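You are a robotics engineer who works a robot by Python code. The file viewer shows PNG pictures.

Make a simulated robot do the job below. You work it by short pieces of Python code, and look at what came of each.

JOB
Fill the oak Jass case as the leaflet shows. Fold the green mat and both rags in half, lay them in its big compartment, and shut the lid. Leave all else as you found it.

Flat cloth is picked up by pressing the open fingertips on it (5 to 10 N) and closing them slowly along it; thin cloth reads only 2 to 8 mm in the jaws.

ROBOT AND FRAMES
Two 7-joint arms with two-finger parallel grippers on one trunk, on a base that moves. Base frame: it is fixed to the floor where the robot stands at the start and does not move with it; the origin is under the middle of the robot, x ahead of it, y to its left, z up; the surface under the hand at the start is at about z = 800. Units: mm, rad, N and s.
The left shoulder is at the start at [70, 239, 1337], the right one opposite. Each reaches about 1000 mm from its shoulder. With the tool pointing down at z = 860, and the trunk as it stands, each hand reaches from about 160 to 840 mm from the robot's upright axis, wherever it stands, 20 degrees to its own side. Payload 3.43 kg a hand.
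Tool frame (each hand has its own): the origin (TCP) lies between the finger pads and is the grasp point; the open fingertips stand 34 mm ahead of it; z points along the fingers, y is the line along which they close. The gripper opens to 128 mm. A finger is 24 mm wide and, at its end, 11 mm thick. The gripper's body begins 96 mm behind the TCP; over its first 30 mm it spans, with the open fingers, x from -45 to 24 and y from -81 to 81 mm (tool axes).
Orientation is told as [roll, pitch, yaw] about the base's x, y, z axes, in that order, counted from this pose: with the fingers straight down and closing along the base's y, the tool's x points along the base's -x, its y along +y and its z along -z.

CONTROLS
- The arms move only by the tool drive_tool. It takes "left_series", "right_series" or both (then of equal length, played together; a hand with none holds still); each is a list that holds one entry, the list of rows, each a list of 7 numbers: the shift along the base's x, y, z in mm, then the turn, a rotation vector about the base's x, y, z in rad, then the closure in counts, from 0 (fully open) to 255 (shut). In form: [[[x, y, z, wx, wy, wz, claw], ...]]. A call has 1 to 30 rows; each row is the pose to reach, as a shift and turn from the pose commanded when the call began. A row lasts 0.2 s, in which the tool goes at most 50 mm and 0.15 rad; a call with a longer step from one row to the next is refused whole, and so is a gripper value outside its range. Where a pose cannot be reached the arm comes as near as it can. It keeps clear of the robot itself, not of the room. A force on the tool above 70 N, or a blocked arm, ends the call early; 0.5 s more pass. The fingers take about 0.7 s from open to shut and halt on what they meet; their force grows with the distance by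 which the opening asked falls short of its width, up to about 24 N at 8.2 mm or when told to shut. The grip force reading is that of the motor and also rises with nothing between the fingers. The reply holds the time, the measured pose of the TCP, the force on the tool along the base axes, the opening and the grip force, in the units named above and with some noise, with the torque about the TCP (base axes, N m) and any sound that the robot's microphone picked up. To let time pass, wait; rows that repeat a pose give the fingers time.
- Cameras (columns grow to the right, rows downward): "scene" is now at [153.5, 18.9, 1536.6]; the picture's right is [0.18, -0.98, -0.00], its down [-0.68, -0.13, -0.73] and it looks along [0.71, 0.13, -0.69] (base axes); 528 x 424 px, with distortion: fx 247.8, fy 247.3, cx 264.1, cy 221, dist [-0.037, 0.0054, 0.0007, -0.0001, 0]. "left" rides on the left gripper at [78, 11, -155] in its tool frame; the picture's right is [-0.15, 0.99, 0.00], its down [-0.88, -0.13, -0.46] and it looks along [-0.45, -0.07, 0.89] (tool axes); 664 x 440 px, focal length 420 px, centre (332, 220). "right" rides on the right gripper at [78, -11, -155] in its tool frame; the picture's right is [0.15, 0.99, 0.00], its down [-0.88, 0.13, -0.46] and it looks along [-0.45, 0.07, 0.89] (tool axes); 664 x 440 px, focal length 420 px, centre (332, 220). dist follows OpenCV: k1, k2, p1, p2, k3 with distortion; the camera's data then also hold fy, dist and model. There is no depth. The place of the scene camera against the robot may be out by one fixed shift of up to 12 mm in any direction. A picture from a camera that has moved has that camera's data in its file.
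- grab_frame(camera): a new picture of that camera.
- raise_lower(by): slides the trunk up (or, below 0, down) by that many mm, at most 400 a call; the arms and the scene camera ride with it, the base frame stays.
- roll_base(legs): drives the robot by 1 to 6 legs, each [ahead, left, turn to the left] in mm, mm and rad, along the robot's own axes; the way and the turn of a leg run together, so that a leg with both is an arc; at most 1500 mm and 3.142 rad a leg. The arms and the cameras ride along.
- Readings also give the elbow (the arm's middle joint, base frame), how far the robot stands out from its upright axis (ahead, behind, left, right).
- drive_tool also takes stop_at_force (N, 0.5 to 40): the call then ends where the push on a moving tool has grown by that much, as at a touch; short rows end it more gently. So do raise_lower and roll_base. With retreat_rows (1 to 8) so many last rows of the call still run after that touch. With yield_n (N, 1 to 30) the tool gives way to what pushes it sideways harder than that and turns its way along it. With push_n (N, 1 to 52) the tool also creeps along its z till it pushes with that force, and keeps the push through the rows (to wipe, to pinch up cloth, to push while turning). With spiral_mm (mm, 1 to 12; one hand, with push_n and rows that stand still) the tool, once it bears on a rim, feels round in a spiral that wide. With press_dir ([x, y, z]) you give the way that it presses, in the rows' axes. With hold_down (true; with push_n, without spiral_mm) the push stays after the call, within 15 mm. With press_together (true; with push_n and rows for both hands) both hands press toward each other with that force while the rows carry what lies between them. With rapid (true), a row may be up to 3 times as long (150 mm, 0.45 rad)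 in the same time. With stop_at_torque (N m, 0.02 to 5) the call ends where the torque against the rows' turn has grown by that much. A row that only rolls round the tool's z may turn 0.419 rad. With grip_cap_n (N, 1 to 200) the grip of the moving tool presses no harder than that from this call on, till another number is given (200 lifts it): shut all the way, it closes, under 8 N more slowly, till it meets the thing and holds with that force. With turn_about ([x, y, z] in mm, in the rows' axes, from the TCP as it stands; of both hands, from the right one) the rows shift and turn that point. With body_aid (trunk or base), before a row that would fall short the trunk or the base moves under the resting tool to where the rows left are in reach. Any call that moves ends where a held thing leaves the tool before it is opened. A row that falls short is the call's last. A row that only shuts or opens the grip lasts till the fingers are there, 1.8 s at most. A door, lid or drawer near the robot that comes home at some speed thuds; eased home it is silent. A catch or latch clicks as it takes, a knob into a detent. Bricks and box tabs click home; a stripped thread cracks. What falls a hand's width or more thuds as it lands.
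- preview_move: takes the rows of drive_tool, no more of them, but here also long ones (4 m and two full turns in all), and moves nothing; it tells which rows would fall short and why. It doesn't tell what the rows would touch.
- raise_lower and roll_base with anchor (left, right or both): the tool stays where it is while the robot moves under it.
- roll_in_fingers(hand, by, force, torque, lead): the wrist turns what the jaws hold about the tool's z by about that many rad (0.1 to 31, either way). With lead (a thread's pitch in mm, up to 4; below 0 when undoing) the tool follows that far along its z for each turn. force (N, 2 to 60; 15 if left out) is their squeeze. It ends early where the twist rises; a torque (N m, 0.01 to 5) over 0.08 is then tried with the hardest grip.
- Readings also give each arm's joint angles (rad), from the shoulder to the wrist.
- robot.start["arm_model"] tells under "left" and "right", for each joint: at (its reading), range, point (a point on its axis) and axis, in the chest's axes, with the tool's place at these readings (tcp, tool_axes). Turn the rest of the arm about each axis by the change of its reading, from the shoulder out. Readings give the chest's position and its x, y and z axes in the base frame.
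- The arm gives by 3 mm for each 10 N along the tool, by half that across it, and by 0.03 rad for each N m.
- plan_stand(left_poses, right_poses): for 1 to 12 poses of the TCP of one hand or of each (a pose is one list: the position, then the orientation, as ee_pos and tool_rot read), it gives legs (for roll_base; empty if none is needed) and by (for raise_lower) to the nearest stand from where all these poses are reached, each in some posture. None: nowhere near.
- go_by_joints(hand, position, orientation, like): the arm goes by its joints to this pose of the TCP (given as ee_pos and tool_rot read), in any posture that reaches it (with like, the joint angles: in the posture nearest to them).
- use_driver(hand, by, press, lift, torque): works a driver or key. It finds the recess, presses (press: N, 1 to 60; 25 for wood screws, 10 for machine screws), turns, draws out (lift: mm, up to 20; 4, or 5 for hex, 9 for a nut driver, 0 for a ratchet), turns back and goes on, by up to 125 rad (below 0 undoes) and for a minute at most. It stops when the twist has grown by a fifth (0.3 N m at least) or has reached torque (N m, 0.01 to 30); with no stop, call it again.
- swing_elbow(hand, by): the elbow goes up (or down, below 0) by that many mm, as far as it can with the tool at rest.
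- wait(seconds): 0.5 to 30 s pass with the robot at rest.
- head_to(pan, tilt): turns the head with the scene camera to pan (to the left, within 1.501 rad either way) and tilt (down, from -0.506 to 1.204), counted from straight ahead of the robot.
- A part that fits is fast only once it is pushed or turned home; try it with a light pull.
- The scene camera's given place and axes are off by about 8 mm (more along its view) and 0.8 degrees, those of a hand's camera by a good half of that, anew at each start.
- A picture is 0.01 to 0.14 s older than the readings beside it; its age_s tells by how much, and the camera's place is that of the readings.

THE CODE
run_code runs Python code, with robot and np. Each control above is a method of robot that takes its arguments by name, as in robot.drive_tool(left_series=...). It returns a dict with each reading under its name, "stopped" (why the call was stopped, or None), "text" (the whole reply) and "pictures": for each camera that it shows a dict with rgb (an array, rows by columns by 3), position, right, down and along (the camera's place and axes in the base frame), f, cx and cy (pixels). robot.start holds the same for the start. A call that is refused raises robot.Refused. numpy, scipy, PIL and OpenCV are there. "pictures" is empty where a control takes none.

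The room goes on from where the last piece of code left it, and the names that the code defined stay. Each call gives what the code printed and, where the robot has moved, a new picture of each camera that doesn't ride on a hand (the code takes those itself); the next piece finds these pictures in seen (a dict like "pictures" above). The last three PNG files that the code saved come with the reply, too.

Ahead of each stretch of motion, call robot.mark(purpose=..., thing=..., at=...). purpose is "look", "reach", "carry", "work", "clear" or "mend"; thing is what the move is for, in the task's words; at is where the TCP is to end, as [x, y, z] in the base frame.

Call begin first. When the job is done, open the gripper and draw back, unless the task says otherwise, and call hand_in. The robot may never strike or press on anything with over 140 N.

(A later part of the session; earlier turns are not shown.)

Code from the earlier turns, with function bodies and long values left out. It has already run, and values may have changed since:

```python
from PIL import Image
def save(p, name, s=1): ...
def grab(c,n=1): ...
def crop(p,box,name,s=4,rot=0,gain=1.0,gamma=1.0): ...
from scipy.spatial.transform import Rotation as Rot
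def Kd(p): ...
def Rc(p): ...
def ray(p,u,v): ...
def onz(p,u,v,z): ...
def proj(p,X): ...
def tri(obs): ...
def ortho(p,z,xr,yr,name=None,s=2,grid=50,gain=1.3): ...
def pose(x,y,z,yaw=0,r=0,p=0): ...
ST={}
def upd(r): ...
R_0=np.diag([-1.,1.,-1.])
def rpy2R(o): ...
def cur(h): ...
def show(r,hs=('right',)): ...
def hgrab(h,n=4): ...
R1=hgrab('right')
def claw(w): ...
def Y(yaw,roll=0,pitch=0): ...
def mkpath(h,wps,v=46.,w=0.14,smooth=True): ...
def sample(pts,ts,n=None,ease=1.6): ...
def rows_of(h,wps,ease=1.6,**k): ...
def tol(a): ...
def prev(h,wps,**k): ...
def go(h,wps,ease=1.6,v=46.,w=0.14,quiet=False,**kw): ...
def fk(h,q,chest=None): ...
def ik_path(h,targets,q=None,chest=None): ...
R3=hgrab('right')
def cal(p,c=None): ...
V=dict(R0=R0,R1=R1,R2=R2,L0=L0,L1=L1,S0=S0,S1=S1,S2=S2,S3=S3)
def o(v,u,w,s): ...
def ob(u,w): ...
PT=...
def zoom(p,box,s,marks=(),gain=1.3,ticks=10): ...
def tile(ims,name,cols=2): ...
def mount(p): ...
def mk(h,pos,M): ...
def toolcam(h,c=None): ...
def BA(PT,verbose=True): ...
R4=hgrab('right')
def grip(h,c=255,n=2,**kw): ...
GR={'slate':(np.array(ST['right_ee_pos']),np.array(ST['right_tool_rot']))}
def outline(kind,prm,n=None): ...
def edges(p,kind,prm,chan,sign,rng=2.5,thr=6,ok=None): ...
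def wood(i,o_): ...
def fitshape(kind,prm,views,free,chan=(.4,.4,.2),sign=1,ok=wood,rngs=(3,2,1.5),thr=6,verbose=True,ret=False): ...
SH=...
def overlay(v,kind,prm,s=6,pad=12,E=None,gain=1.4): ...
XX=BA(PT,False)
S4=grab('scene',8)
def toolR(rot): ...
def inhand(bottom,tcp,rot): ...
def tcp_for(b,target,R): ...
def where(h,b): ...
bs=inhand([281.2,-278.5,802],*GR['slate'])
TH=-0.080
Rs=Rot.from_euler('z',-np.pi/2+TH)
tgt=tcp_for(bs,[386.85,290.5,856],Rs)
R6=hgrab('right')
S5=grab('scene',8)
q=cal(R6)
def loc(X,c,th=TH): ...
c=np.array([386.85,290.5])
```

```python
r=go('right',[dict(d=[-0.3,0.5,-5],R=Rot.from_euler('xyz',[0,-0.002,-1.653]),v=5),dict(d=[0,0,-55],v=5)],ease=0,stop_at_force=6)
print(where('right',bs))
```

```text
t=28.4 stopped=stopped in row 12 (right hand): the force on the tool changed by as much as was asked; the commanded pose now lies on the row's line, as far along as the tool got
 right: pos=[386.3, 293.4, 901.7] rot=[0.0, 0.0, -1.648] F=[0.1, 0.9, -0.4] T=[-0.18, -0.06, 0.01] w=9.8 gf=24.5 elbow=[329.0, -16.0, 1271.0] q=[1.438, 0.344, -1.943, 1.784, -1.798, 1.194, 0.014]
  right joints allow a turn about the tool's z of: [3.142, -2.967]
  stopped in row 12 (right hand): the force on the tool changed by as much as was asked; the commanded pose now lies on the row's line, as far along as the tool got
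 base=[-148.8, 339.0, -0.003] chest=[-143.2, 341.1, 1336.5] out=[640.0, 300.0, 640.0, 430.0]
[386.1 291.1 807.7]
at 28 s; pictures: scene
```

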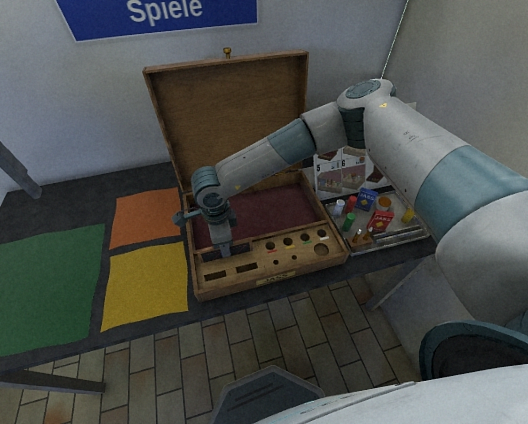

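```python
redok=lambda i,o_: i[0]>1.8*i[1]
OB={}
OB['red']=fitshape('rect',[329.1,-224.5,892,-0.525,18,60],['R1','R2','R3','R4','G1'],[0,1,2,3,4,5],chan=(1,-.5,-.5),sign=-1,ok=None,thr=4)
OB['red']=fitshape('rect',[329.1,-224.5,892,-0.525,18,60],['R1','R2','R3','R4','G1'],[0,1,3,4,5],chan=(1,-.5,-.5),sign=-1,ok=None,thr=4)
d=XX['bD2']-XX['bD1']; thb=np.arctan2(d[1],d[0])-np.pi/2; print(thb)
ey=np.array([-np.sin(thb),np.cos(thb)]);ex=np.array([np.cos(thb),np.sin(thb)])
cb=(XX['bD2']+XX['bD1'])[:2]/2+9.2*ex; print(cb)
OB['blue']=fitshape('rect',[*cb,892,thb,18,60],['R0','R1','R2','R3','R4'],[0,1,3,4,5],chan=None,ok=None,thr=4)
for n,vs,r_ in(('white',['R0','R1','R2','R3'],14),('red',['R0','R1','R2','R3'],14),('green',['R1','R2','R3'],14),('yellow',['R2','R3'],14),('tin',['R1','R2','R3','R4','G1'],22)):
    print(n); OB['c'+n]=fitshape('circ',[*XX[n],r_],vs,[0,1,2,3] if n!='yellow' else [0,1,3],chan=None,ok=None,thr=4)
tile([overlay('R3','rect',OB['red']),overlay('R1','rect',OB['blue']),overlay('R4','rect',OB['blue'],4),overlay('R3','circ',OB['cred'],9),overlay('R3','circ',OB['cyellow'],9),overlay('R4','circ',OB['ctin'],5)],'a.png',3)
```

```text
rect ['R1', 'R2', 'R3', 'R4', 'G1'] [329.405, -224.215, 891.53, -0.543, 17.198, 59.951] {'R1': 44, 'R2': 63, 'R3': 62, 'R4': 57, 'G1': 55} med 0.22
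rect ['R1', 'R2', 'R3', 'R4', 'G1'] [329.303, -224.128, 892.0, -0.543, 17.199, 59.811] {'R1': 44, 'R2': 63, 'R3': 62, 'R4': 57, 'G1': 55} med 0.25
-0.8332443638087504
[ 429.92782992 -234.6907451 ]
rect ['R0', 'R1', 'R2', 'R3', 'R4'] [429.251, -233.748, 892.0, -0.834, 19.705, 60.156] {'R0': 21, 'R1': 61, 'R2': 46, 'R3': 48, 'R4': 21} med 0.23
white
circ ['R0', 'R1', 'R2', 'R3'] [431.552, -126.078, 875.624, 14.007] {'R0': 40, 'R1': 34, 'R2': 36, 'R3': 37} med 0.22
red
circ ['R0', 'R1', 'R2', 'R3'] [431.369, -175.606, 874.094, 13.708] {'R0': 23, 'R1': 36, 'R2': 36, 'R3': 37} med 0.25
green
circ ['R1', 'R2', 'R3'] [367.324, -127.233, 876.153, 13.813] {'R1': 37, 'R2': 34, 'R3': 39} med 0.16
yellow
circ ['R2', 'R3'] [322.261, -348.956, 875.164, 14.084] {'R2': 35, 'R3': 36} med 0.15
tin
circ ['R1', 'R2', 'R3', 'R4', 'G1'] [406.312, -311.023, 836.621, 22.366] {'R1': 38, 'R2': 38, 'R3': 38, 'R4': 40, 'G1': 34} med 0.41
at 28 s; pictures: a.png
```

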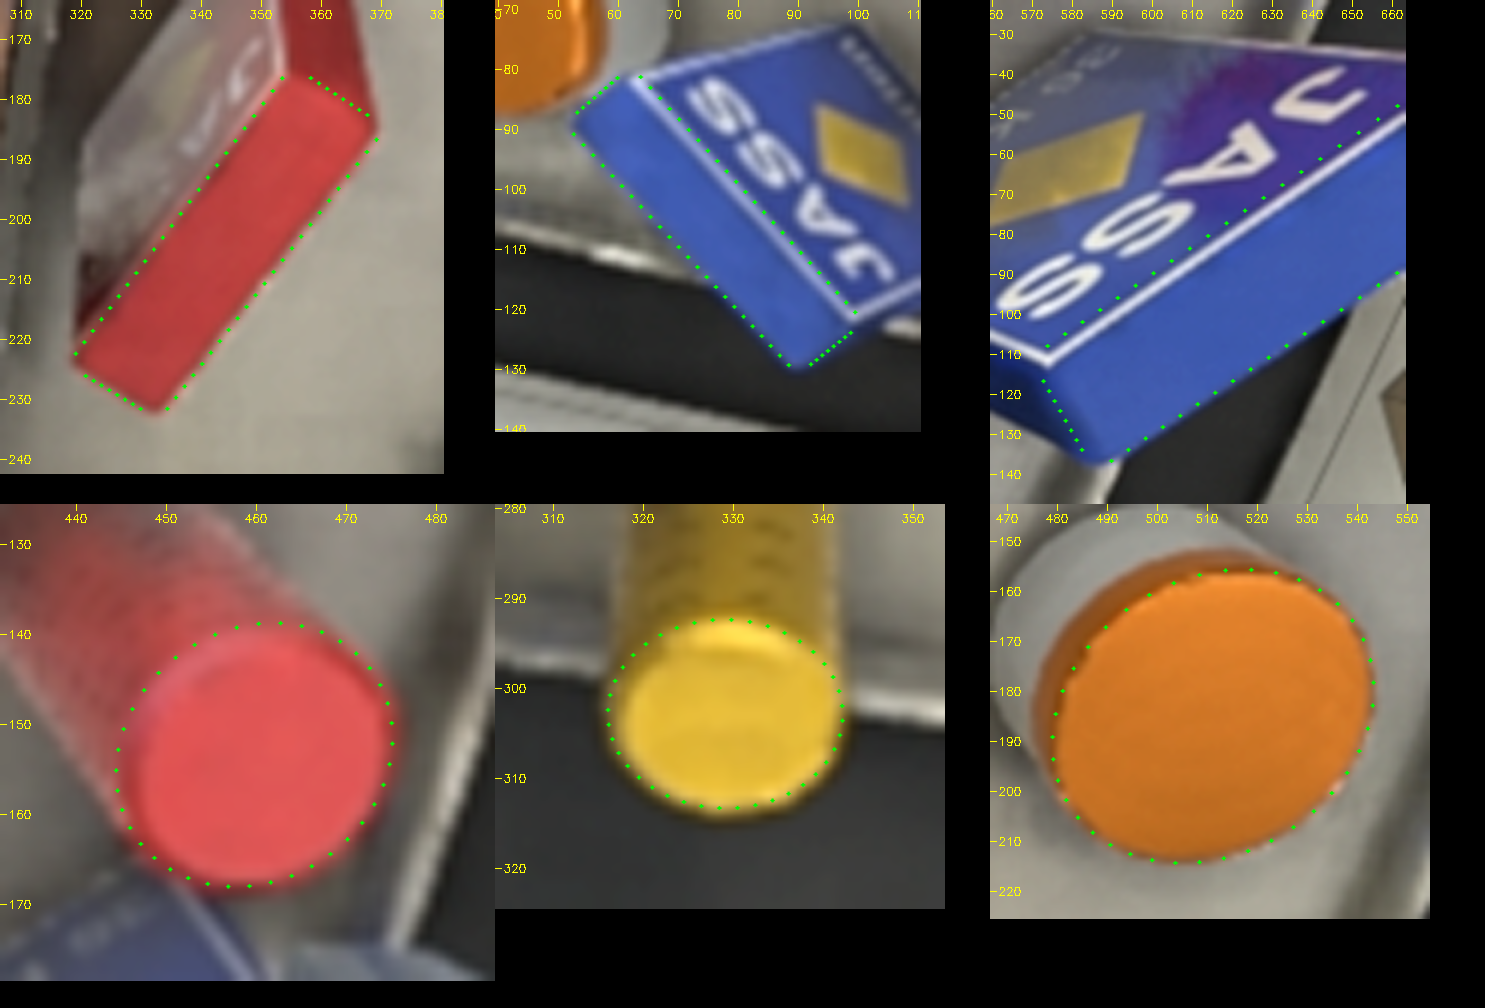

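```python
robot.mark(purpose="clear",thing="slate",at=[386,293,902])
grip('right',claw(34),1)
robot.mark(purpose="reach",thing="red deck of cards",at=[329,-224,884])
Rr=Y(-np.pi/2-0.543)
go('right',[dict(d=[0,0,70],v=35),dict(p=[375,220,990],c=claw(38)),dict(p=[335,-180,985],R=Rr),dict(p=[329.2,-224.1,955]),dict(p=[329.2,-224.1,884],v=25)])
R7=hgrab('right');V['R7']=R7; crop(R7,(0,0,664,440),'a.png',2)
```

```text
t=28.9 stopped=None
 right: pos=[387.2, 293.4, 901.8] rot=[-0.002, -0.002, -1.649] F=[-0.3, 0.5, 1.0] T=[-0.09, -0.06, 0.01] w=33.5 gf=0.2 elbow=[329.0, -15.0, 1271.0] q=[1.438, 0.344, -1.943, 1.78, -1.796, 1.194, 0.01]
  left_mean force: [0.13, -0.17, -0.18]
  right_mean force: [-0.25, 0.6, 0.63]
  right joints allow a turn about the tool's z of: [3.142, -2.967]
 base=[-148.8, 339.0, -0.003] chest=[-143.4, 341.2, 1336.5] out=[630.0, 300.0, 640.0, 430.0]
t=34.0 stopped=None
 right: pos=[329.1, -224.6, 884.3] rot=[-0.002, 0.004, -2.114] F=[0.3, 0.0, -0.2] T=[0.01, 0.06, -0.01] w=36.7 gf=0.0 elbow=[56.0, -307.0, 1310.0] q=[1.477, 1.312, -2.066, 1.686, -1.676, 0.986, -0.618]
  right joints allow a turn about the tool's z of: [3.491, -2.269]
 base=[-148.8, 339.0, -0.003] chest=[-144.6, 338.9, 1338.1] out=[630.0, 300.0, 640.0, 720.0]
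at 34 s; pictures: scene, a.png
```

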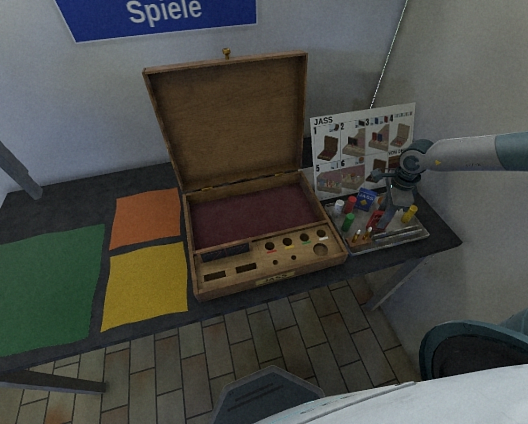

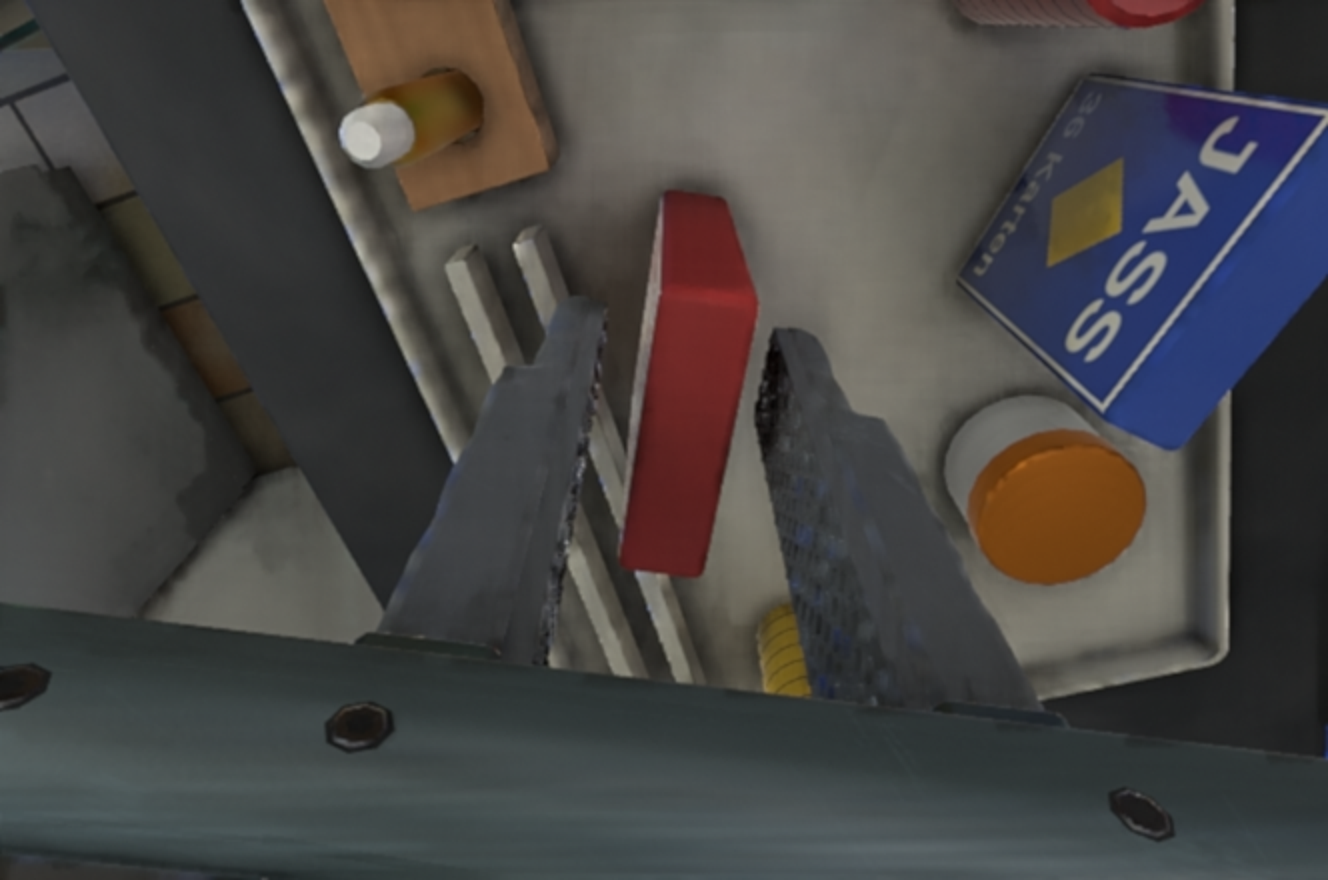

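```python
fitshape('rect',OB['red'],['R7'],[0,1,3,4,5],chan=None,ok=None,thr=3)
grip('right',255,1)
GR['red']=(np.array(ST['right_ee_pos']),np.array(ST['right_tool_rot']))
b=inhand([329.2,-224.1,802],*GR['red']); print(b)
Rs=Rot.from_euler('z',-np.pi/2+TH)
tgt=tcp_for(b,[332.5,342.0,855],Rs)
robot.mark(purpose="carry",thing="red deck of cards",at=[332,342,890])
go('right',[dict(d=[0,0,50],v=30),dict(p=[330,-215,995]),dict(p=[332,300,990],R=Rs),dict(p=tgt+[0,0,25]),dict(p=tgt,v=20)])
print(where('right',b))
R8=hgrab('right');V['R8']=R8; crop(R8,(200,0,500,400),'a.png',3.2,gain=1.3)
```

```text
rect ['R7'] [328.339, -224.144, 892.0, -0.54, 17.562, 60.297] {'R7': 62} med 0.09
t=34.5 stopped=None
 right: pos=[329.3, -224.7, 884.3] rot=[-0.003, 0.004, -2.114] F=[0.3, 0.4, 0.5] T=[-0.02, 0.07, -0.02] w=17.6 gf=23.9 elbow=[56.0, -306.0, 1310.0] q=[1.475, 1.312, -2.066, 1.684, -1.672, 0.986, -0.62]
  left_mean force: [0.02, -0.25, -0.07]
  right_mean force: [0.43, -0.01, 0.01]
  right joints allow a turn about the tool's z of: [3.491, -2.269]
 base=[-148.8, 339.0, -0.003] chest=[-144.6, 339.0, 1338.1] out=[630.0, 300.0, 640.0, 720.0]
[ 0.13274336  0.         82.30200623]
t=39.4 stopped=None
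 right: pos=[332.4, 341.8, 937.4] rot=[0.002, -0.003, -1.648] F=[-0.3, -0.3, -0.3] T=[0.07, -0.05, -0.01] w=17.6 gf=24.2 elbow=[339.0, 19.0, 1278.0] q=[1.464, 0.264, -1.892, 1.922, -1.799, 1.286, 0.215]
  right joints allow a turn about the tool's z of: [3.142, -3.142]
 base=[-148.8, 339.0, -0.003] chest=[-143.5, 341.4, 1332.7] out=[640.0, 300.0, 640.0, 390.0]
[332.6 341.7 855.1]
at 39 s; pictures: scene, a.png
```

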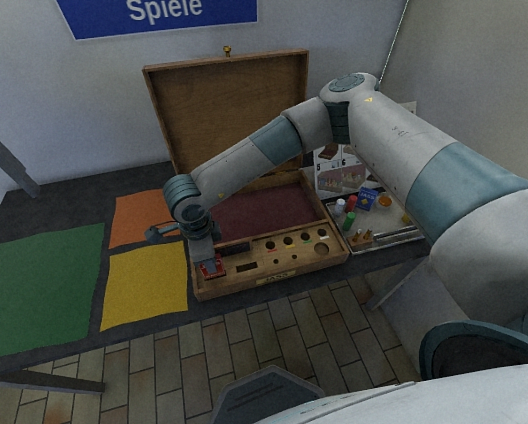

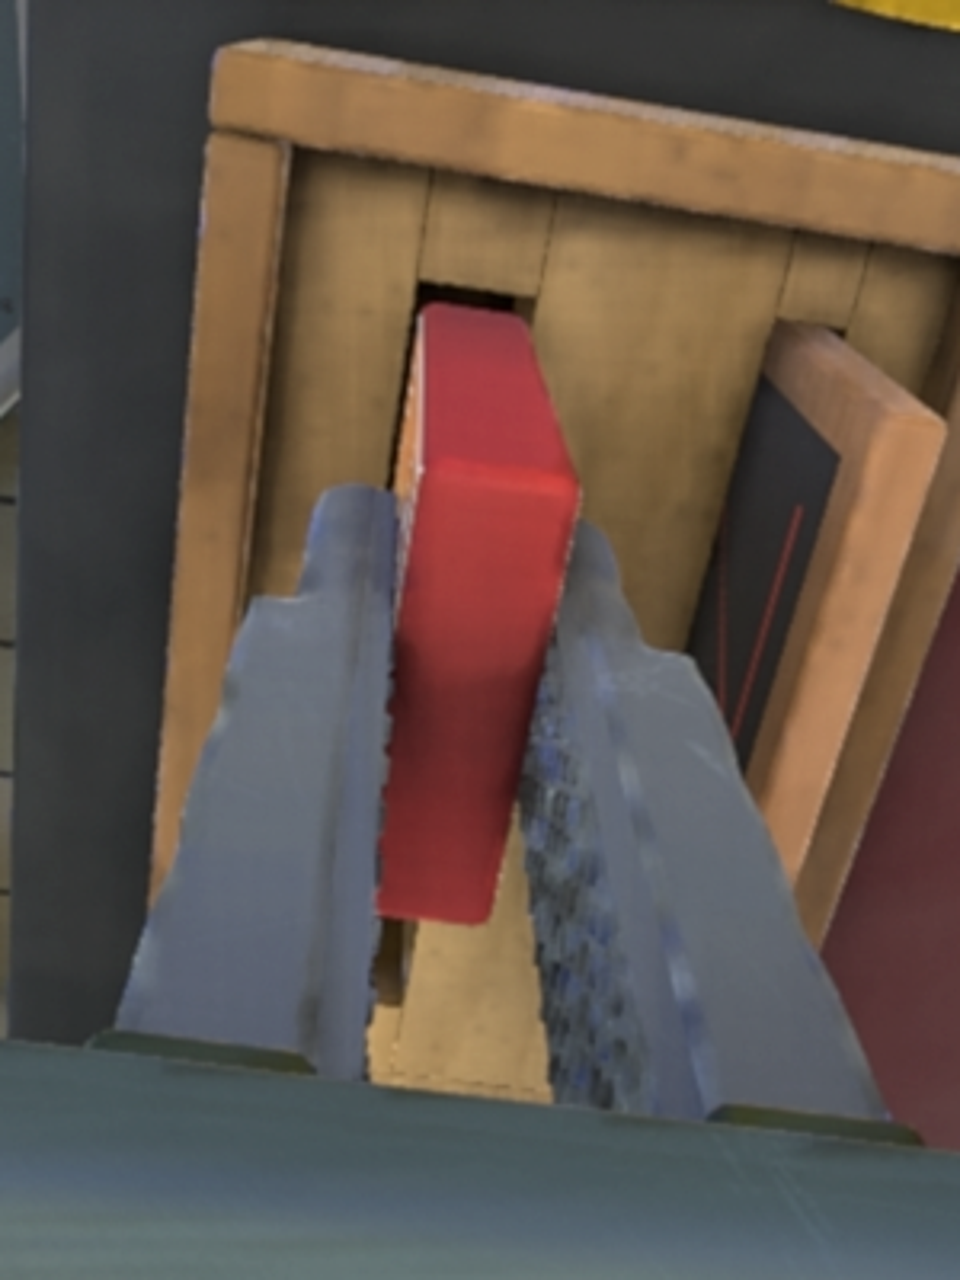

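```python
def z2p(u,v,s=3.2,u0=200,v0=0): return u0+(u+.5)/s-.5,v0+(v+.5)/s-.5
q=cal(R8);c=np.array([332.5,342.0])
A=[loc(onz(q,*z2p(*p),847.5),c) for p in((418,282),(538,296))]
B=[loc(onz(q,*z2p(*p),855.5),c) for p in((420,302),(528,312))]
print(A,B)
off=np.mean(A,0)-np.mean(B,0)-[0,1]; print(off)
def insert(h,dxy,depth,f=6,v=5):
    return go(h,[dict(d=[dxy[0],dxy[1],-5],v=v),dict(d=[0,0,-(depth-5)],v=v)],ease=0,stop_at_force=f)
if np.abs(off).max()<1.5:
    insert('right',off*0.7,55); print(where('right',b))
```

```text
[array([-10.24,  30.79]), array([10.55, 31.65])] [array([-9.58, 28.99]), array([ 8.54, 30.14])]
[0.675 0.655]
t=42.3 stopped=stopped in row 12 (right hand): the force on the tool changed by as much as was asked; the commanded pose now lies on the row's line, as far along as the tool got
 right: pos=[333.0, 342.8, 890.6] rot=[0.0, -0.003, -1.648] F=[-0.4, -0.2, 0.4] T=[-0.03, -0.05, -0.01] w=17.6 gf=24.0 elbow=[335.0, 25.0, 1246.0] q=[1.389, 0.248, -1.927, 1.859, -1.871, 1.248, 0.199]
  right joints allow a turn about the tool's z of: [3.316, -3.316]
  stopped in row 12 (right hand): the force on the tool changed by as much as was asked; the commanded pose now lies on the row's line, as far along as the tool got
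 base=[-148.8, 338.9, -0.003] chest=[-143.1, 341.7, 1332.5] out=[640.0, 300.0, 640.0, 380.0]
[333.  342.7 808.3]
at 42 s; pictures: scene
```

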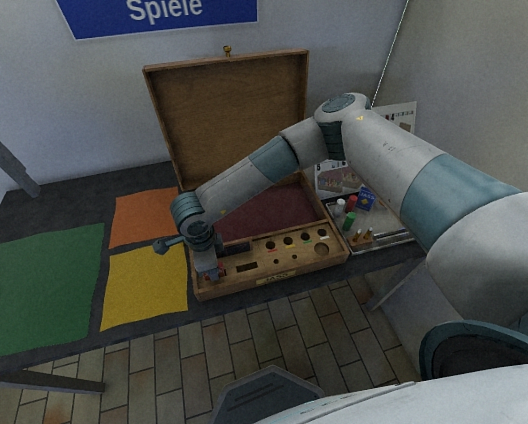

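```python
robot.mark(purpose="clear",thing="red deck of cards",at=[333,343,891])
grip('right',claw(36),1)
robot.mark(purpose="reach",thing="blue deck of cards",at=[430,-234,884])
Rr=Y(-np.pi/2-0.834)
go('right',[dict(d=[0,0,75],v=35),dict(p=[340,280,985],c=claw(38)),dict(p=[420,-195,985],R=Rr),dict(p=[429.8,-234.4,955]),dict(p=[429.8,-234.4,884],v=25)])
R9=hgrab('right');V['R9']=R9; crop(R9,(0,0,664,440),'a.png',2)
ob_=fitshape('rect',[429.8,-234.4,892,-0.834,18,60],['R9'],[0,1,3,4,5],chan=None,ok=None,thr=3)
```

```text
t=43.0 stopped=None
 right: pos=[332.7, 342.3, 890.6] rot=[0.0, -0.005, -1.649] F=[-0.2, -0.4, 0.0] T=[0.1, -0.03, -0.02] w=35.5 gf=0.1 elbow=[335.0, 25.0, 1246.0] q=[1.389, 0.25, -1.927, 1.859, -1.871, 1.25, 0.199]
  left_mean force: [-0.13, -0.29, 0.1]
  right_mean force: [-0.06, -0.12, 0.09]
  right joints allow a turn about the tool's z of: [3.316, -3.316]
 base=[-148.8, 339.0, -0.003] chest=[-143.5, 341.5, 1332.7] out=[640.0, 300.0, 640.0, 380.0]
t=48.1 stopped=None
 right: pos=[429.4, -234.7, 884.0] rot=[0.004, 0.007, -2.409] F=[-0.3, -0.4, 0.2] T=[0.08, -0.05, -0.02] w=38.6 gf=0.1 elbow=[131.0, -272.0, 1287.1] q=[1.412, 1.121, -1.941, 1.356, -1.531, 1.044, -0.494]
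  right joints allow a turn about the tool's z of: [3.491, -2.443]
 base=[-148.8, 339.0, -0.003] chest=[-144.2, 339.0, 1332.7] out=[650.0, 300.0, 640.0, 690.0]
rect ['R9'] [428.461, -234.42, 892.0, -0.834, 17.562, 60.116] {'R9': 63} med 0.06
at 48 s; pictures: scene, a.png
```

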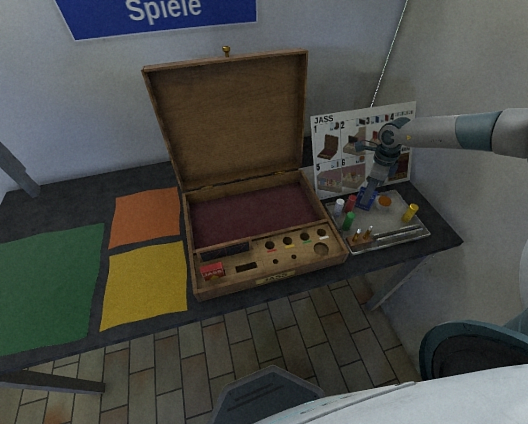

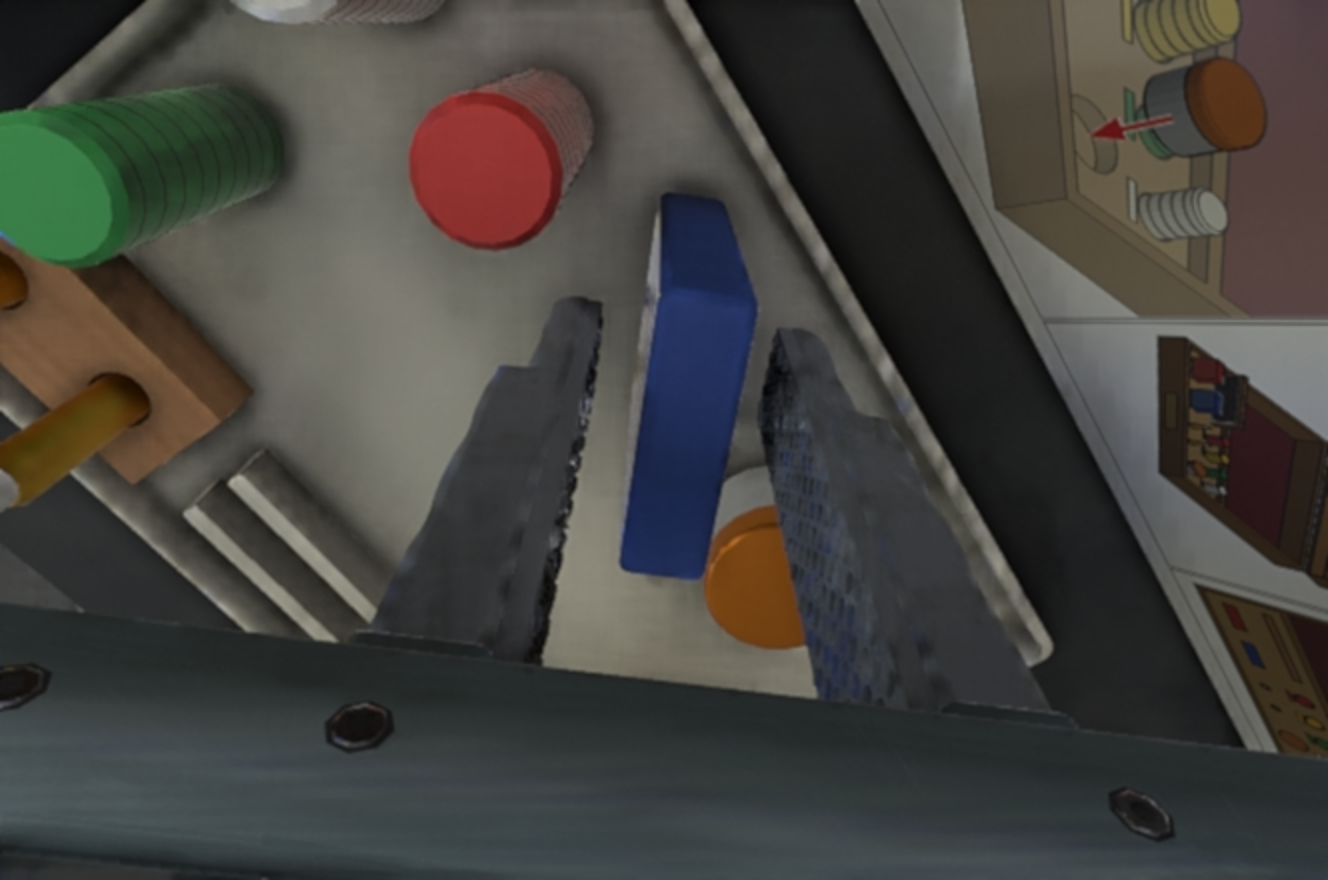

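```python
grip('right',255,1)
GR['blue']=(np.array(ST['right_ee_pos']),np.array(ST['right_tool_rot']))
b=inhand([ob_[0],ob_[1],802],*GR['blue']); print(b)
tgt=tcp_for(b,[325.2,248.6,855],Rs)
robot.mark(purpose="carry",thing="blue deck of cards",at=[325,249,890])
go('right',[dict(d=[0,0,60],v=30),dict(p=[425,-225,1000]),dict(p=[328,215,990],R=Rs),dict(p=tgt+[0,0,25]),dict(p=tgt,v=20)])
print(where('right',b))
R10=hgrab('right');V['R10']=R10; crop(R10,(200,0,500,400),'a.png',3.2,gain=1.3)
```

```text
t=48.8 stopped=None
 right: pos=[429.8, -234.8, 883.7] rot=[0.002, 0.007, -2.409] F=[-0.3, -1.3, 0.3] T=[0.22, -0.05, -0.01] w=17.6 gf=23.7 elbow=[131.0, -272.0, 1287.1] q=[1.41, 1.119, -1.939, 1.353, -1.527, 1.045, -0.497]
  left_mean force: [-0.06, -0.45, -0.22]
  right_mean force: [-0.49, -0.43, 0.14]
  right joints allow a turn about the tool's z of: [3.491, -2.443]
 base=[-148.8, 339.0, -0.003] chest=[-144.0, 338.9, 1332.6] out=[650.0, 300.0, 640.0, 690.0]
[-1.31335594  0.         81.69028913]
t=53.4 stopped=None
 right: pos=[325.3, 249.8, 936.7] rot=[0.002, -0.004, -1.649] F=[-0.2, -0.2, -0.8] T=[0.04, -0.03, 0.0] w=17.6 gf=23.9 elbow=[312.0, -71.0, 1282.0] q=[1.47, 0.482, -1.918, 2.066, -1.854, 1.276, 0.154]
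  right joints allow a turn about the tool's z of: [2.967, -3.142]
 base=[-148.8, 339.0, -0.003] chest=[-143.6, 340.8, 1332.5] out=[630.0, 300.0, 640.0, 490.0]
[325.3 248.2 855. ]
at 53 s; pictures: scene, a.png
```

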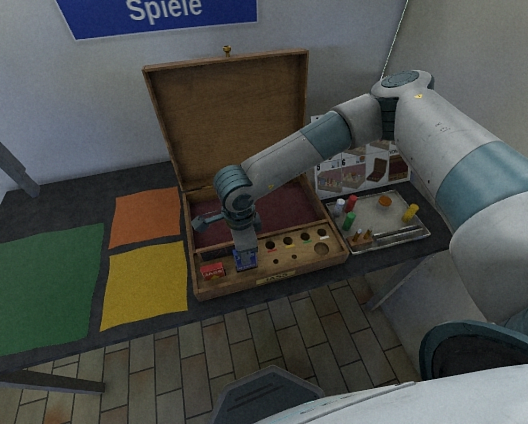

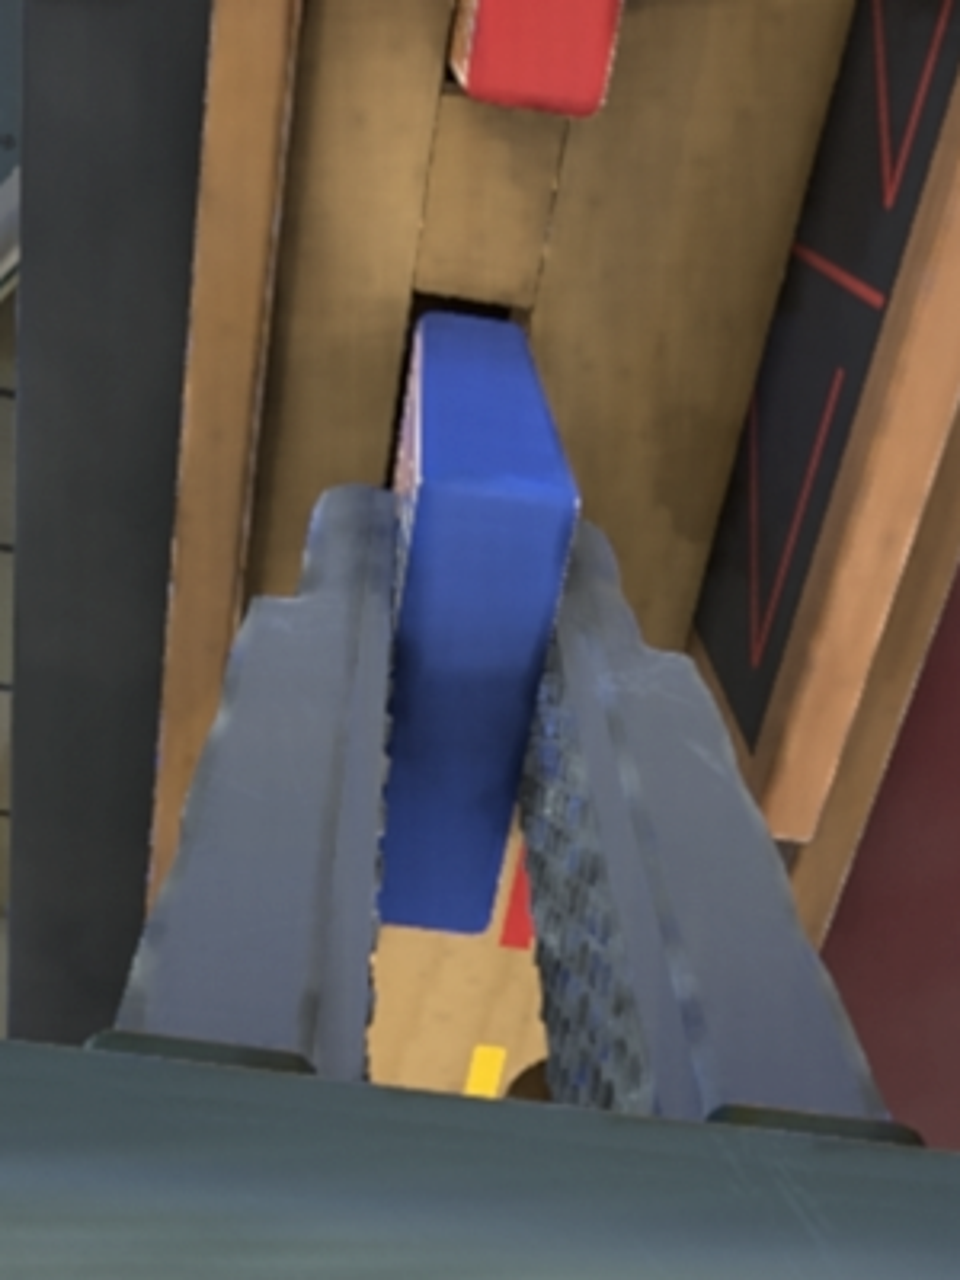

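```python
q=cal(R10);c=np.array([325.2,248.6])
A=[loc(onz(q,*z2p(*p),847.5),c) for p in((413,292),(533,309))]
B=[loc(onz(q,*z2p(*p),855.5),c) for p in((419,310),(526,323))]
off=np.mean(A,0)-np.mean(B,0)-[0,1]; print(A,B,off)
if np.abs(off).max()<1.5:
    insert('right',off*0.7,55); print(where('right',b))
print('corner',tri([(cal(R8),*z2p(213,52)),(cal(R1),1224/2,137/2)]))
for n,vs in(('red',['R0','R1','R3','R9']),('green',['R1','R3','R9'])):
    OB['c'+n]=fitshape('circ',OB['c'+n],vs,[0,1,2,3],chan=None,ok=None,thr=4)
    fitshape('circ',OB['c'+n],['R9'],[0,1,3],chan=None,ok=None,thr=4)
tile([ortho(cal(R1),861,(250,430),(-80,200),s=5,grid=10),ortho(cal(R3),861,(250,430),(-80,0),s=5,grid=10)],'a.png',2)
tile([overlay('R9','circ',OB['cred'],6,30),overlay('R9','circ',OB['cgreen'],6,30)],'b.png')
```

```text
[array([-10.54,  30.65]), array([10.35, 30.95])] [array([-9.26, 29.32]), array([ 8.77, 29.92])] [0.15 0.18]
t=56.4 stopped=stopped in row 12 (right hand): the force on the tool changed by as much as was asked; the commanded pose now lies on the row's line, as far along as the tool got
 right: pos=[325.2, 250.1, 890.2] rot=[0.002, -0.004, -1.651] F=[0.0, -0.5, -0.2] T=[0.08, -0.01, 0.0] w=17.6 gf=23.4 elbow=[308.0, -66.0, 1249.0] q=[1.389, 0.468, -1.946, 2.007, -1.932, 1.241, 0.141]
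  right joints allow a turn about the tool's z of: [3.316, -3.316]
  stopped in row 12 (right hand): the force on the tool changed by as much as was asked; the commanded pose now lies on the row's line, as far along as the tool got
 base=[-148.8, 338.9, -0.003] chest=[-143.3, 341.0, 1332.4] out=[640.0, 300.0, 640.0, 480.0]
[325.2 248.5 808.5]
corner (array([292. , 406.6, 857.9]), [[1.9, 0.7], [0.6, -0.7]])
circ ['R0', 'R1', 'R3', 'R9'] [430.601, -175.502, 875.706, 13.773] {'R0': 26, 'R1': 34, 'R3': 36, 'R9': 40} med 0.23
circ ['R9'] [430.589, -175.509, 875.706, 13.776] {'R9': 40} med 0.15
circ ['R1', 'R3', 'R9'] [367.323, -127.381, 876.24, 13.85] {'R1': 37, 'R3': 38, 'R9': 23} med 0.15
circ ['R9'] [367.275, -127.532, 876.24, 13.828] {'R9': 24} med 0.12
at 56 s; pictures: scene, b.png
```

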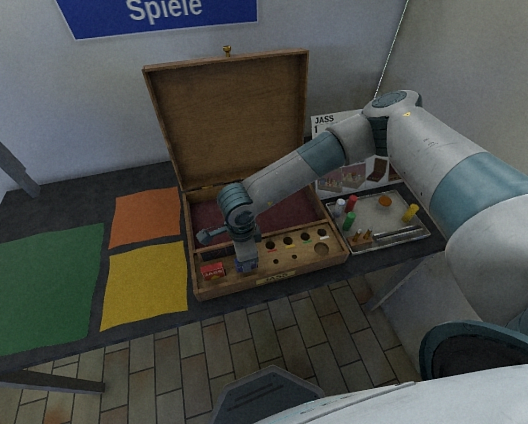

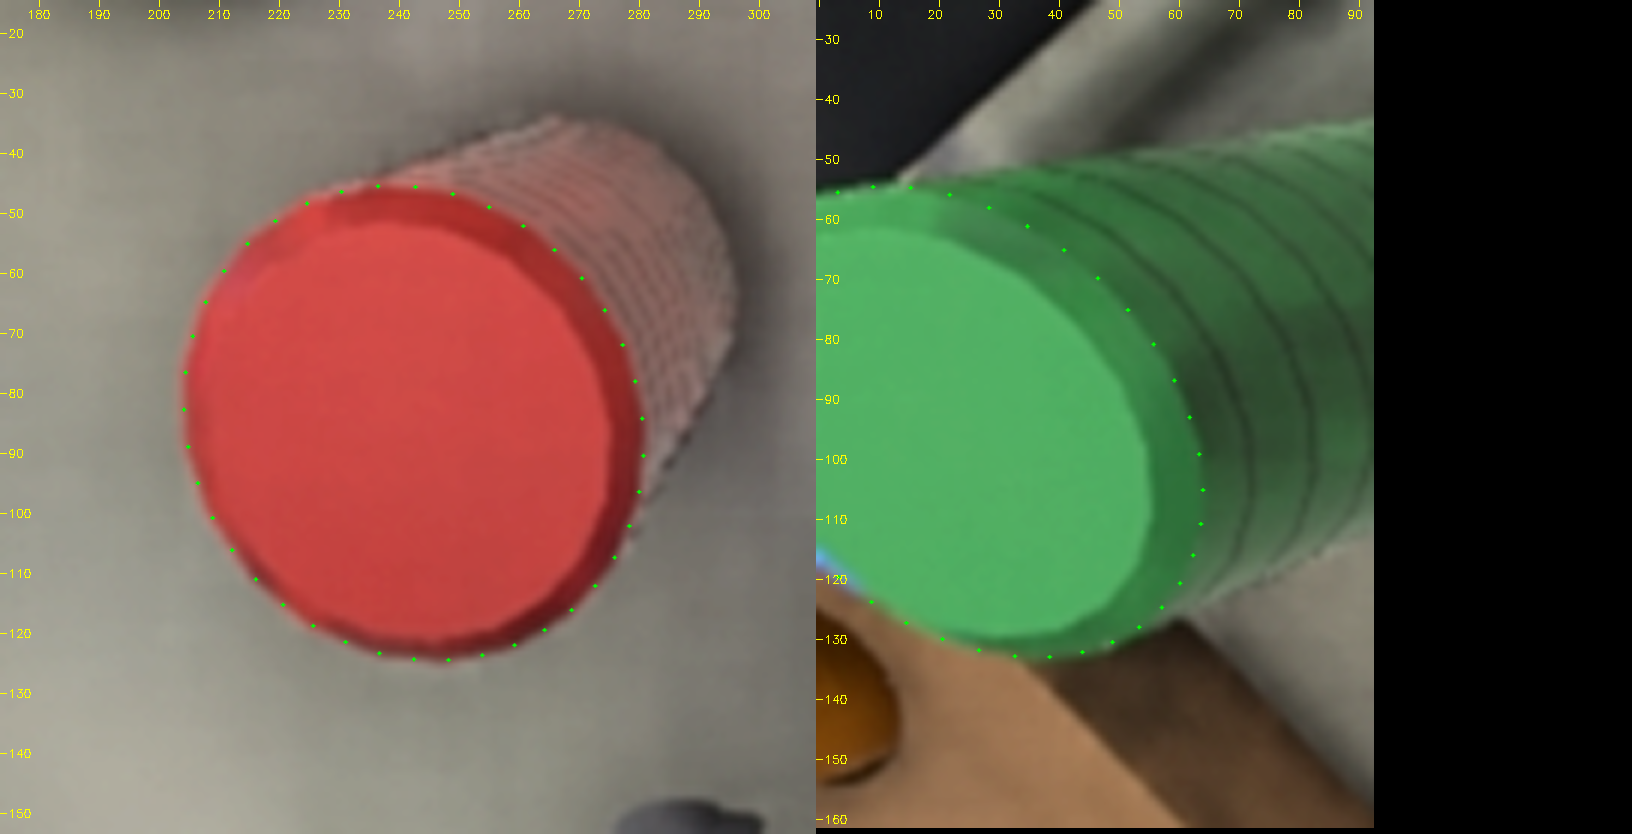

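View /workdir/runs/start0/a.png

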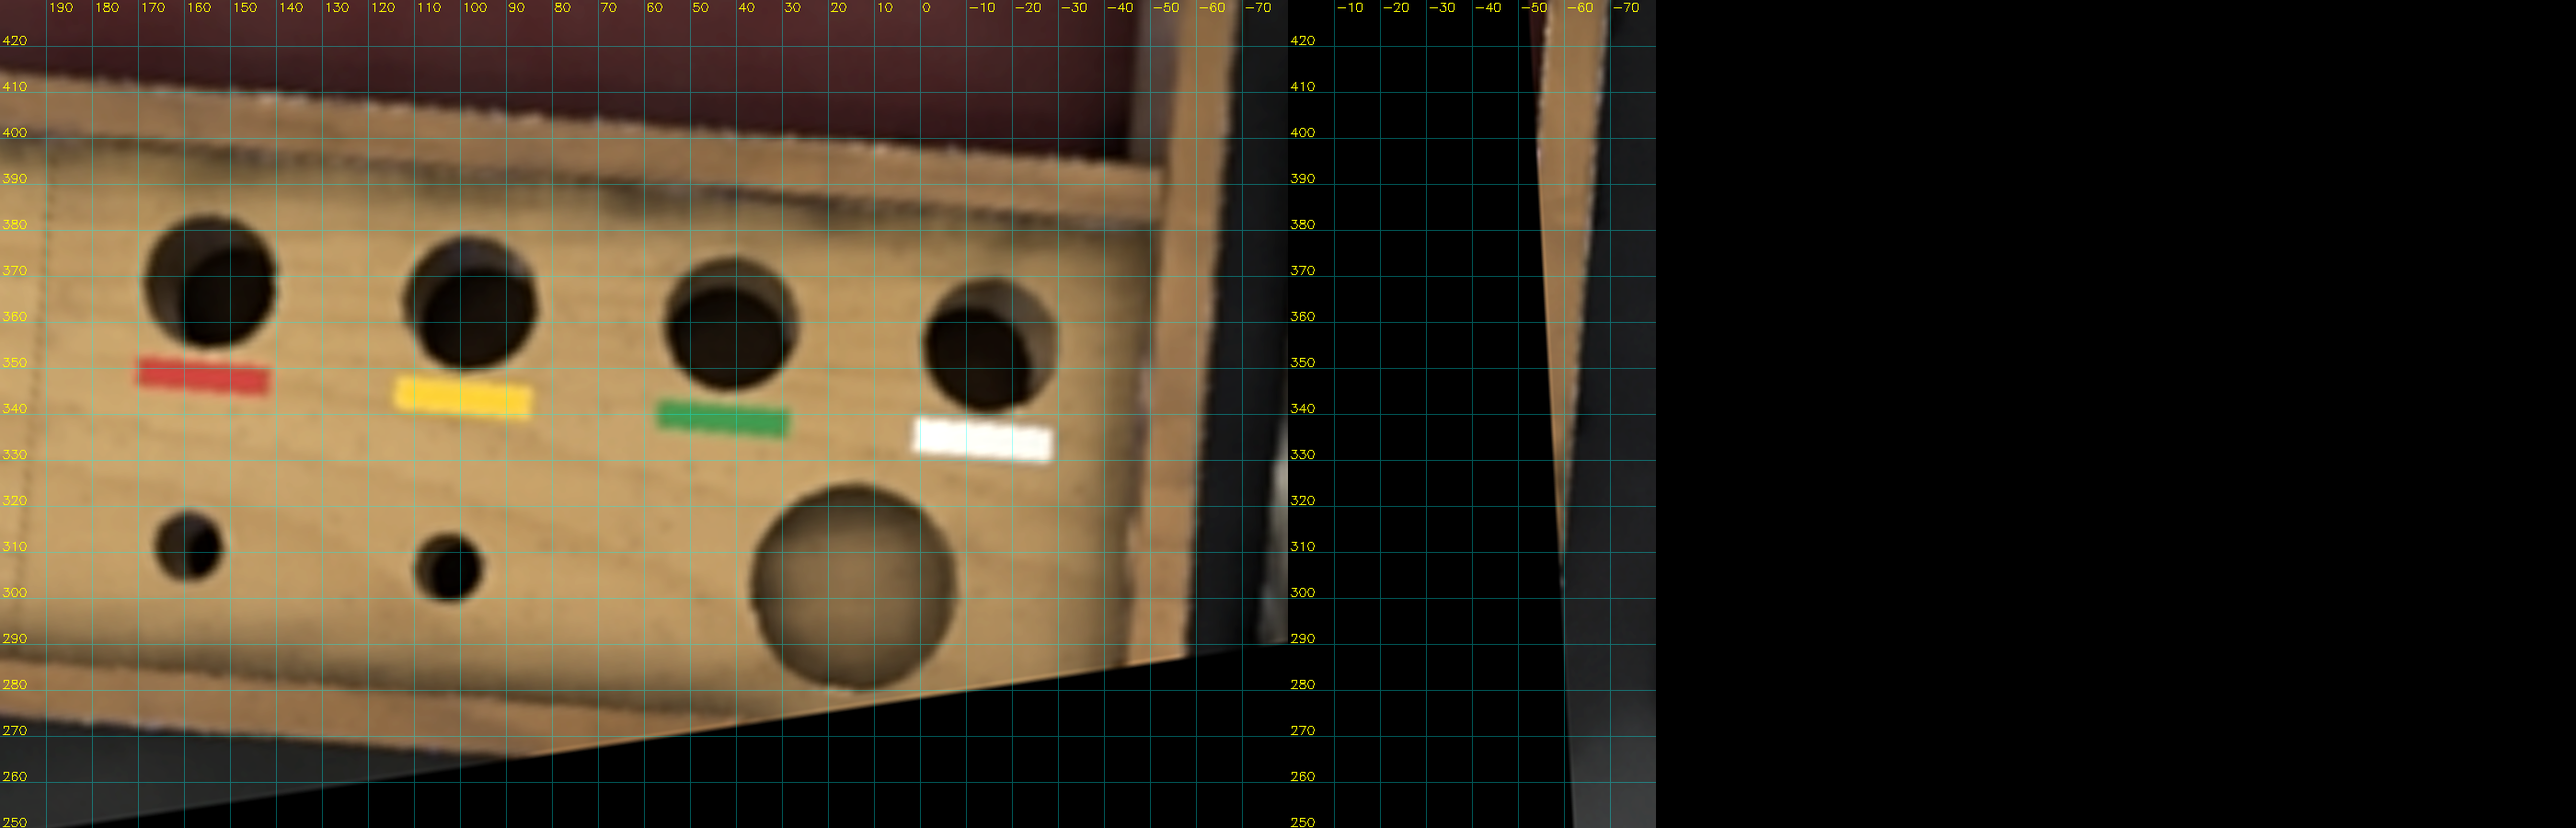

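```python
robot.mark(purpose="clear",thing="blue deck of cards",at=[325,250,890])
grip('right',claw(36),1)
def reach_chip(name,xy,first=75,zt=975,via=None):
    robot.mark(purpose="reach",thing=name+" chip stack",at=[xy[0],xy[1],891])
    p0,_=cur('right'); xy=np.array(xy); d=xy-p0[:2]; d/=np.linalg.norm(d)
    go('right',[dict(d=[0,0,first],v=35),dict(p=[*(p0[:2]+35*d),zt],c=claw(46)),dict(p=[*(xy-30*d),zt-5],R=Rs),dict(p=[*xy,940]),dict(p=[*xy,891],v=25)])
    p=hgrab('right');V['c'+name]=p
    f=fitshape('circ',[*xy,875.8,13.8],['c'+name],[0,1,3],chan=None,ok=None,thr=3)
    return p,f
p,f=reach_chip('red',[430.7,-175.5])
tile([overlay('cred','circ',f,4,70)],'a.png',1)
```

```text
t=57.0 stopped=None
 right: pos=[324.9, 250.4, 890.4] rot=[0.0, -0.005, -1.651] F=[0.1, -0.3, -0.1] T=[0.07, 0.02, -0.01] w=35.5 gf=0.0 elbow=[309.0, -65.0, 1250.0] q=[1.389, 0.466, -1.946, 2.005, -1.932, 1.243, 0.141]
  left_mean force: [-0.36, -0.01, -0.1]
  right_mean force: [0.07, -0.54, -0.38]
  right joints allow a turn about the tool's z of: [3.316, -3.316]
 base=[-148.8, 339.0, -0.003] chest=[-143.6, 341.0, 1332.5] out=[640.0, 300.0, 640.0, 480.0]
t=61.4 stopped=None
 right: pos=[430.9, -175.1, 890.4] rot=[0.002, 0.0, -1.649] F=[-0.2, -0.1, 0.4] T=[0.04, -0.04, -0.02] w=44.5 gf=0.0 elbow=[145.0, -265.0, 1293.0] q=[1.459, 1.086, -1.976, 1.491, -1.588, 1.059, -1.072]
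  right joints allow a turn about the tool's z of: [4.014, -1.92]
 base=[-148.8, 339.0, -0.003] chest=[-144.1, 339.2, 1330.8] out=[650.0, 300.0, 640.0, 680.0]
circ ['cred'] [430.98, -175.731, 875.8, 13.795] {'cred': 39} med 0.11
at 61 s; pictures: scene, a.png
```

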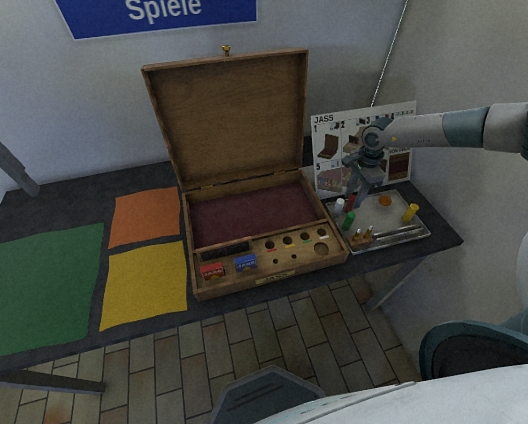

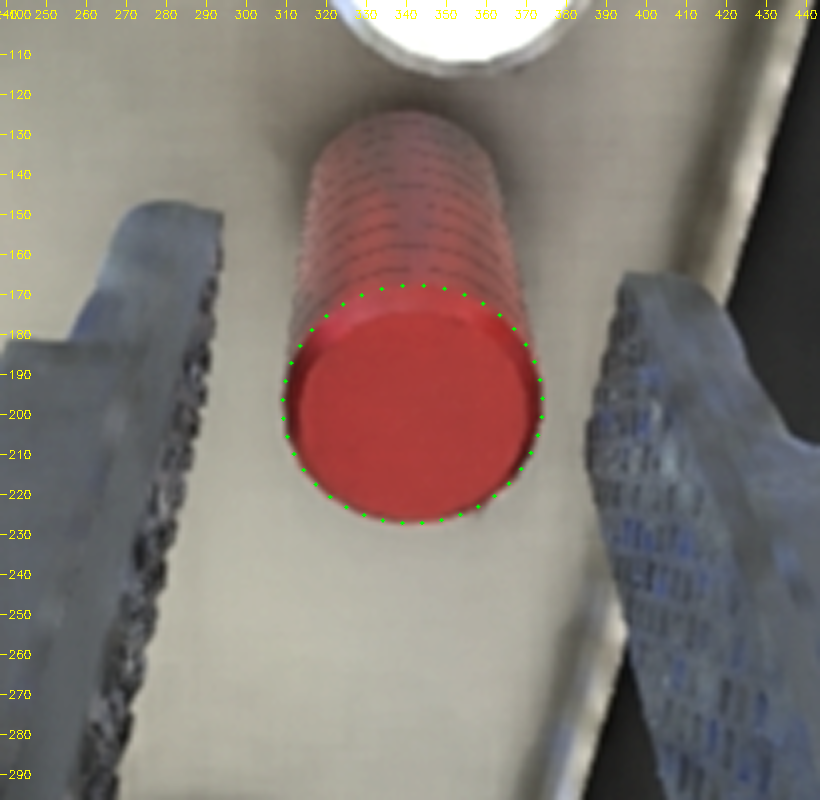

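```python
for n in('hred','hyellow','hgreen','hwhite','c1','c2','htin'):
    pr=SH[n][1].copy(); pr[2]=847.5; SH[n]=('circ',fitshape('circ',pr,['R1'],[0,1,3]))
def carry_cyl(name,key,f,hole,zt=985,zb=802,R=None,zh=855):
    R=Rs if R is None else R
    grip('right',255,1)
    GR[key]=(np.array(ST['right_ee_pos']),np.array(ST['right_tool_rot']))
    b=inhand([f[0],f[1],zb],*GR[key]); hx=SH[hole][1][:2]
    tgt=tcp_for(b,[*hx,zh],R); print(b,tgt)
    robot.mark(purpose="carry",thing=name,at=[float(tgt[0]),float(tgt[1]),float(tgt[2]-47)])
    p0,_=cur('right'); d=tgt[:2]-p0[:2]; d/=np.linalg.norm(d)
    go('right',[dict(d=[0,0,50],v=28),dict(p=[*(p0[:2]+4*d),zt+8]),dict(p=[*(tgt[:2]-30*d),zt+3],R=R),dict(p=tgt+[0,0,22]),dict(p=tgt,v=18)])
    print(where('right',b))
    p=hgrab('right');V['h'+key]=p
    return b,p
b,p=carry_cyl('red chip stack','cred',f,'hred')
def check_cyl(key,b,hole,r=13.0,s=9):
    p=V['h'+key];q=cal(p);B=where('right',b)
    H=outline('circ',SH[hole][1],60)[0];C=outline('circ',[*B,r],60)[0]
    uv=proj(q,H);c=uv.mean(0).astype(int)
    Image.fromarray(zoom(p,(c[0]-45,c[1]-35,c[0]+45,c[1]+45),s,[(uv,(0,255,0)),(proj(q,C),(0,255,255))],gain=1.5)).save('a.png')
    f=fitshape('circ',SH[hole][1],['h'+key],[0,1],rngs=(2,1.5)); print('hole seen - stack',(f[:2]-B[:2]).round(2)); return f[:2]-B[:2]
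off=check_cyl('cred',b,'hred')
```

```text
circ ['R1'] [370.924, 156.808, 847.5, 14.81] {'R1': 39} med 0.09
circ ['R1'] [366.197, 98.783, 847.5, 14.846] {'R1': 40} med 0.08
circ ['R1'] [361.632, 40.732, 847.5, 14.883] {'R1': 36} med 0.07
circ ['R1'] [356.791, -17.142, 847.5, 14.944] {'R1': 36} med 0.08
circ ['R1'] [312.021, 161.664, 847.5, 7.509] {'R1': 40} med 0.06
circ ['R1'] [307.347, 103.786, 847.5, 7.466] {'R1': 40} med 0.07
circ ['R1'] [302.864, 13.47, 847.5, 23.033] {'R1': 35} med 0.06
t=62.0 stopped=None
 right: pos=[431.1, -175.2, 890.7] rot=[0.0, 0.0, -1.649] F=[0.2, -0.1, 0.0] T=[0.04, 0.03, -0.01] w=26.5 gf=24.1 elbow=[145.0, -264.0, 1293.0] q=[1.459, 1.086, -1.976, 1.489, -1.587, 1.061, -1.073]
  left_mean force: [-0.42, -0.01, -0.32]
  right_mean force: [-0.17, 0.04, 0.34]
  right joints allow a turn about the tool's z of: [4.014, -1.92]
 base=[-148.8, 339.0, -0.003] chest=[-144.0, 339.1, 1330.8] out=[650.0, 300.0, 640.0, 680.0]
[-0.53833348  0.         88.7       ] [370.96686639 157.34510311 943.7       ]
t=65.8 stopped=None
 right: pos=[371.1, 156.7, 943.5] rot=[0.0, 0.0, -1.649] F=[-0.7, -0.4, 0.2] T=[0.06, -0.11, -0.01] w=26.5 gf=24.5 elbow=[271.0, -147.0, 1299.0] q=[1.508, 0.684, -1.925, 2.004, -1.794, 1.236, -0.126]
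  right joints allow a turn about the tool's z of: [3.142, -2.793]
 base=[-148.8, 339.0, -0.003] chest=[-143.6, 340.4, 1331.9] out=[640.0, 300.0, 640.0, 560.0]
[371.1 156.2 854.8]
circ ['hcred'] [370.315, 156.946, 847.5, 14.81] {'hcred': 20} med 0.12
hole seen - stack [-0.78  0.75]
at 66 s; pictures: scene, a.png
```

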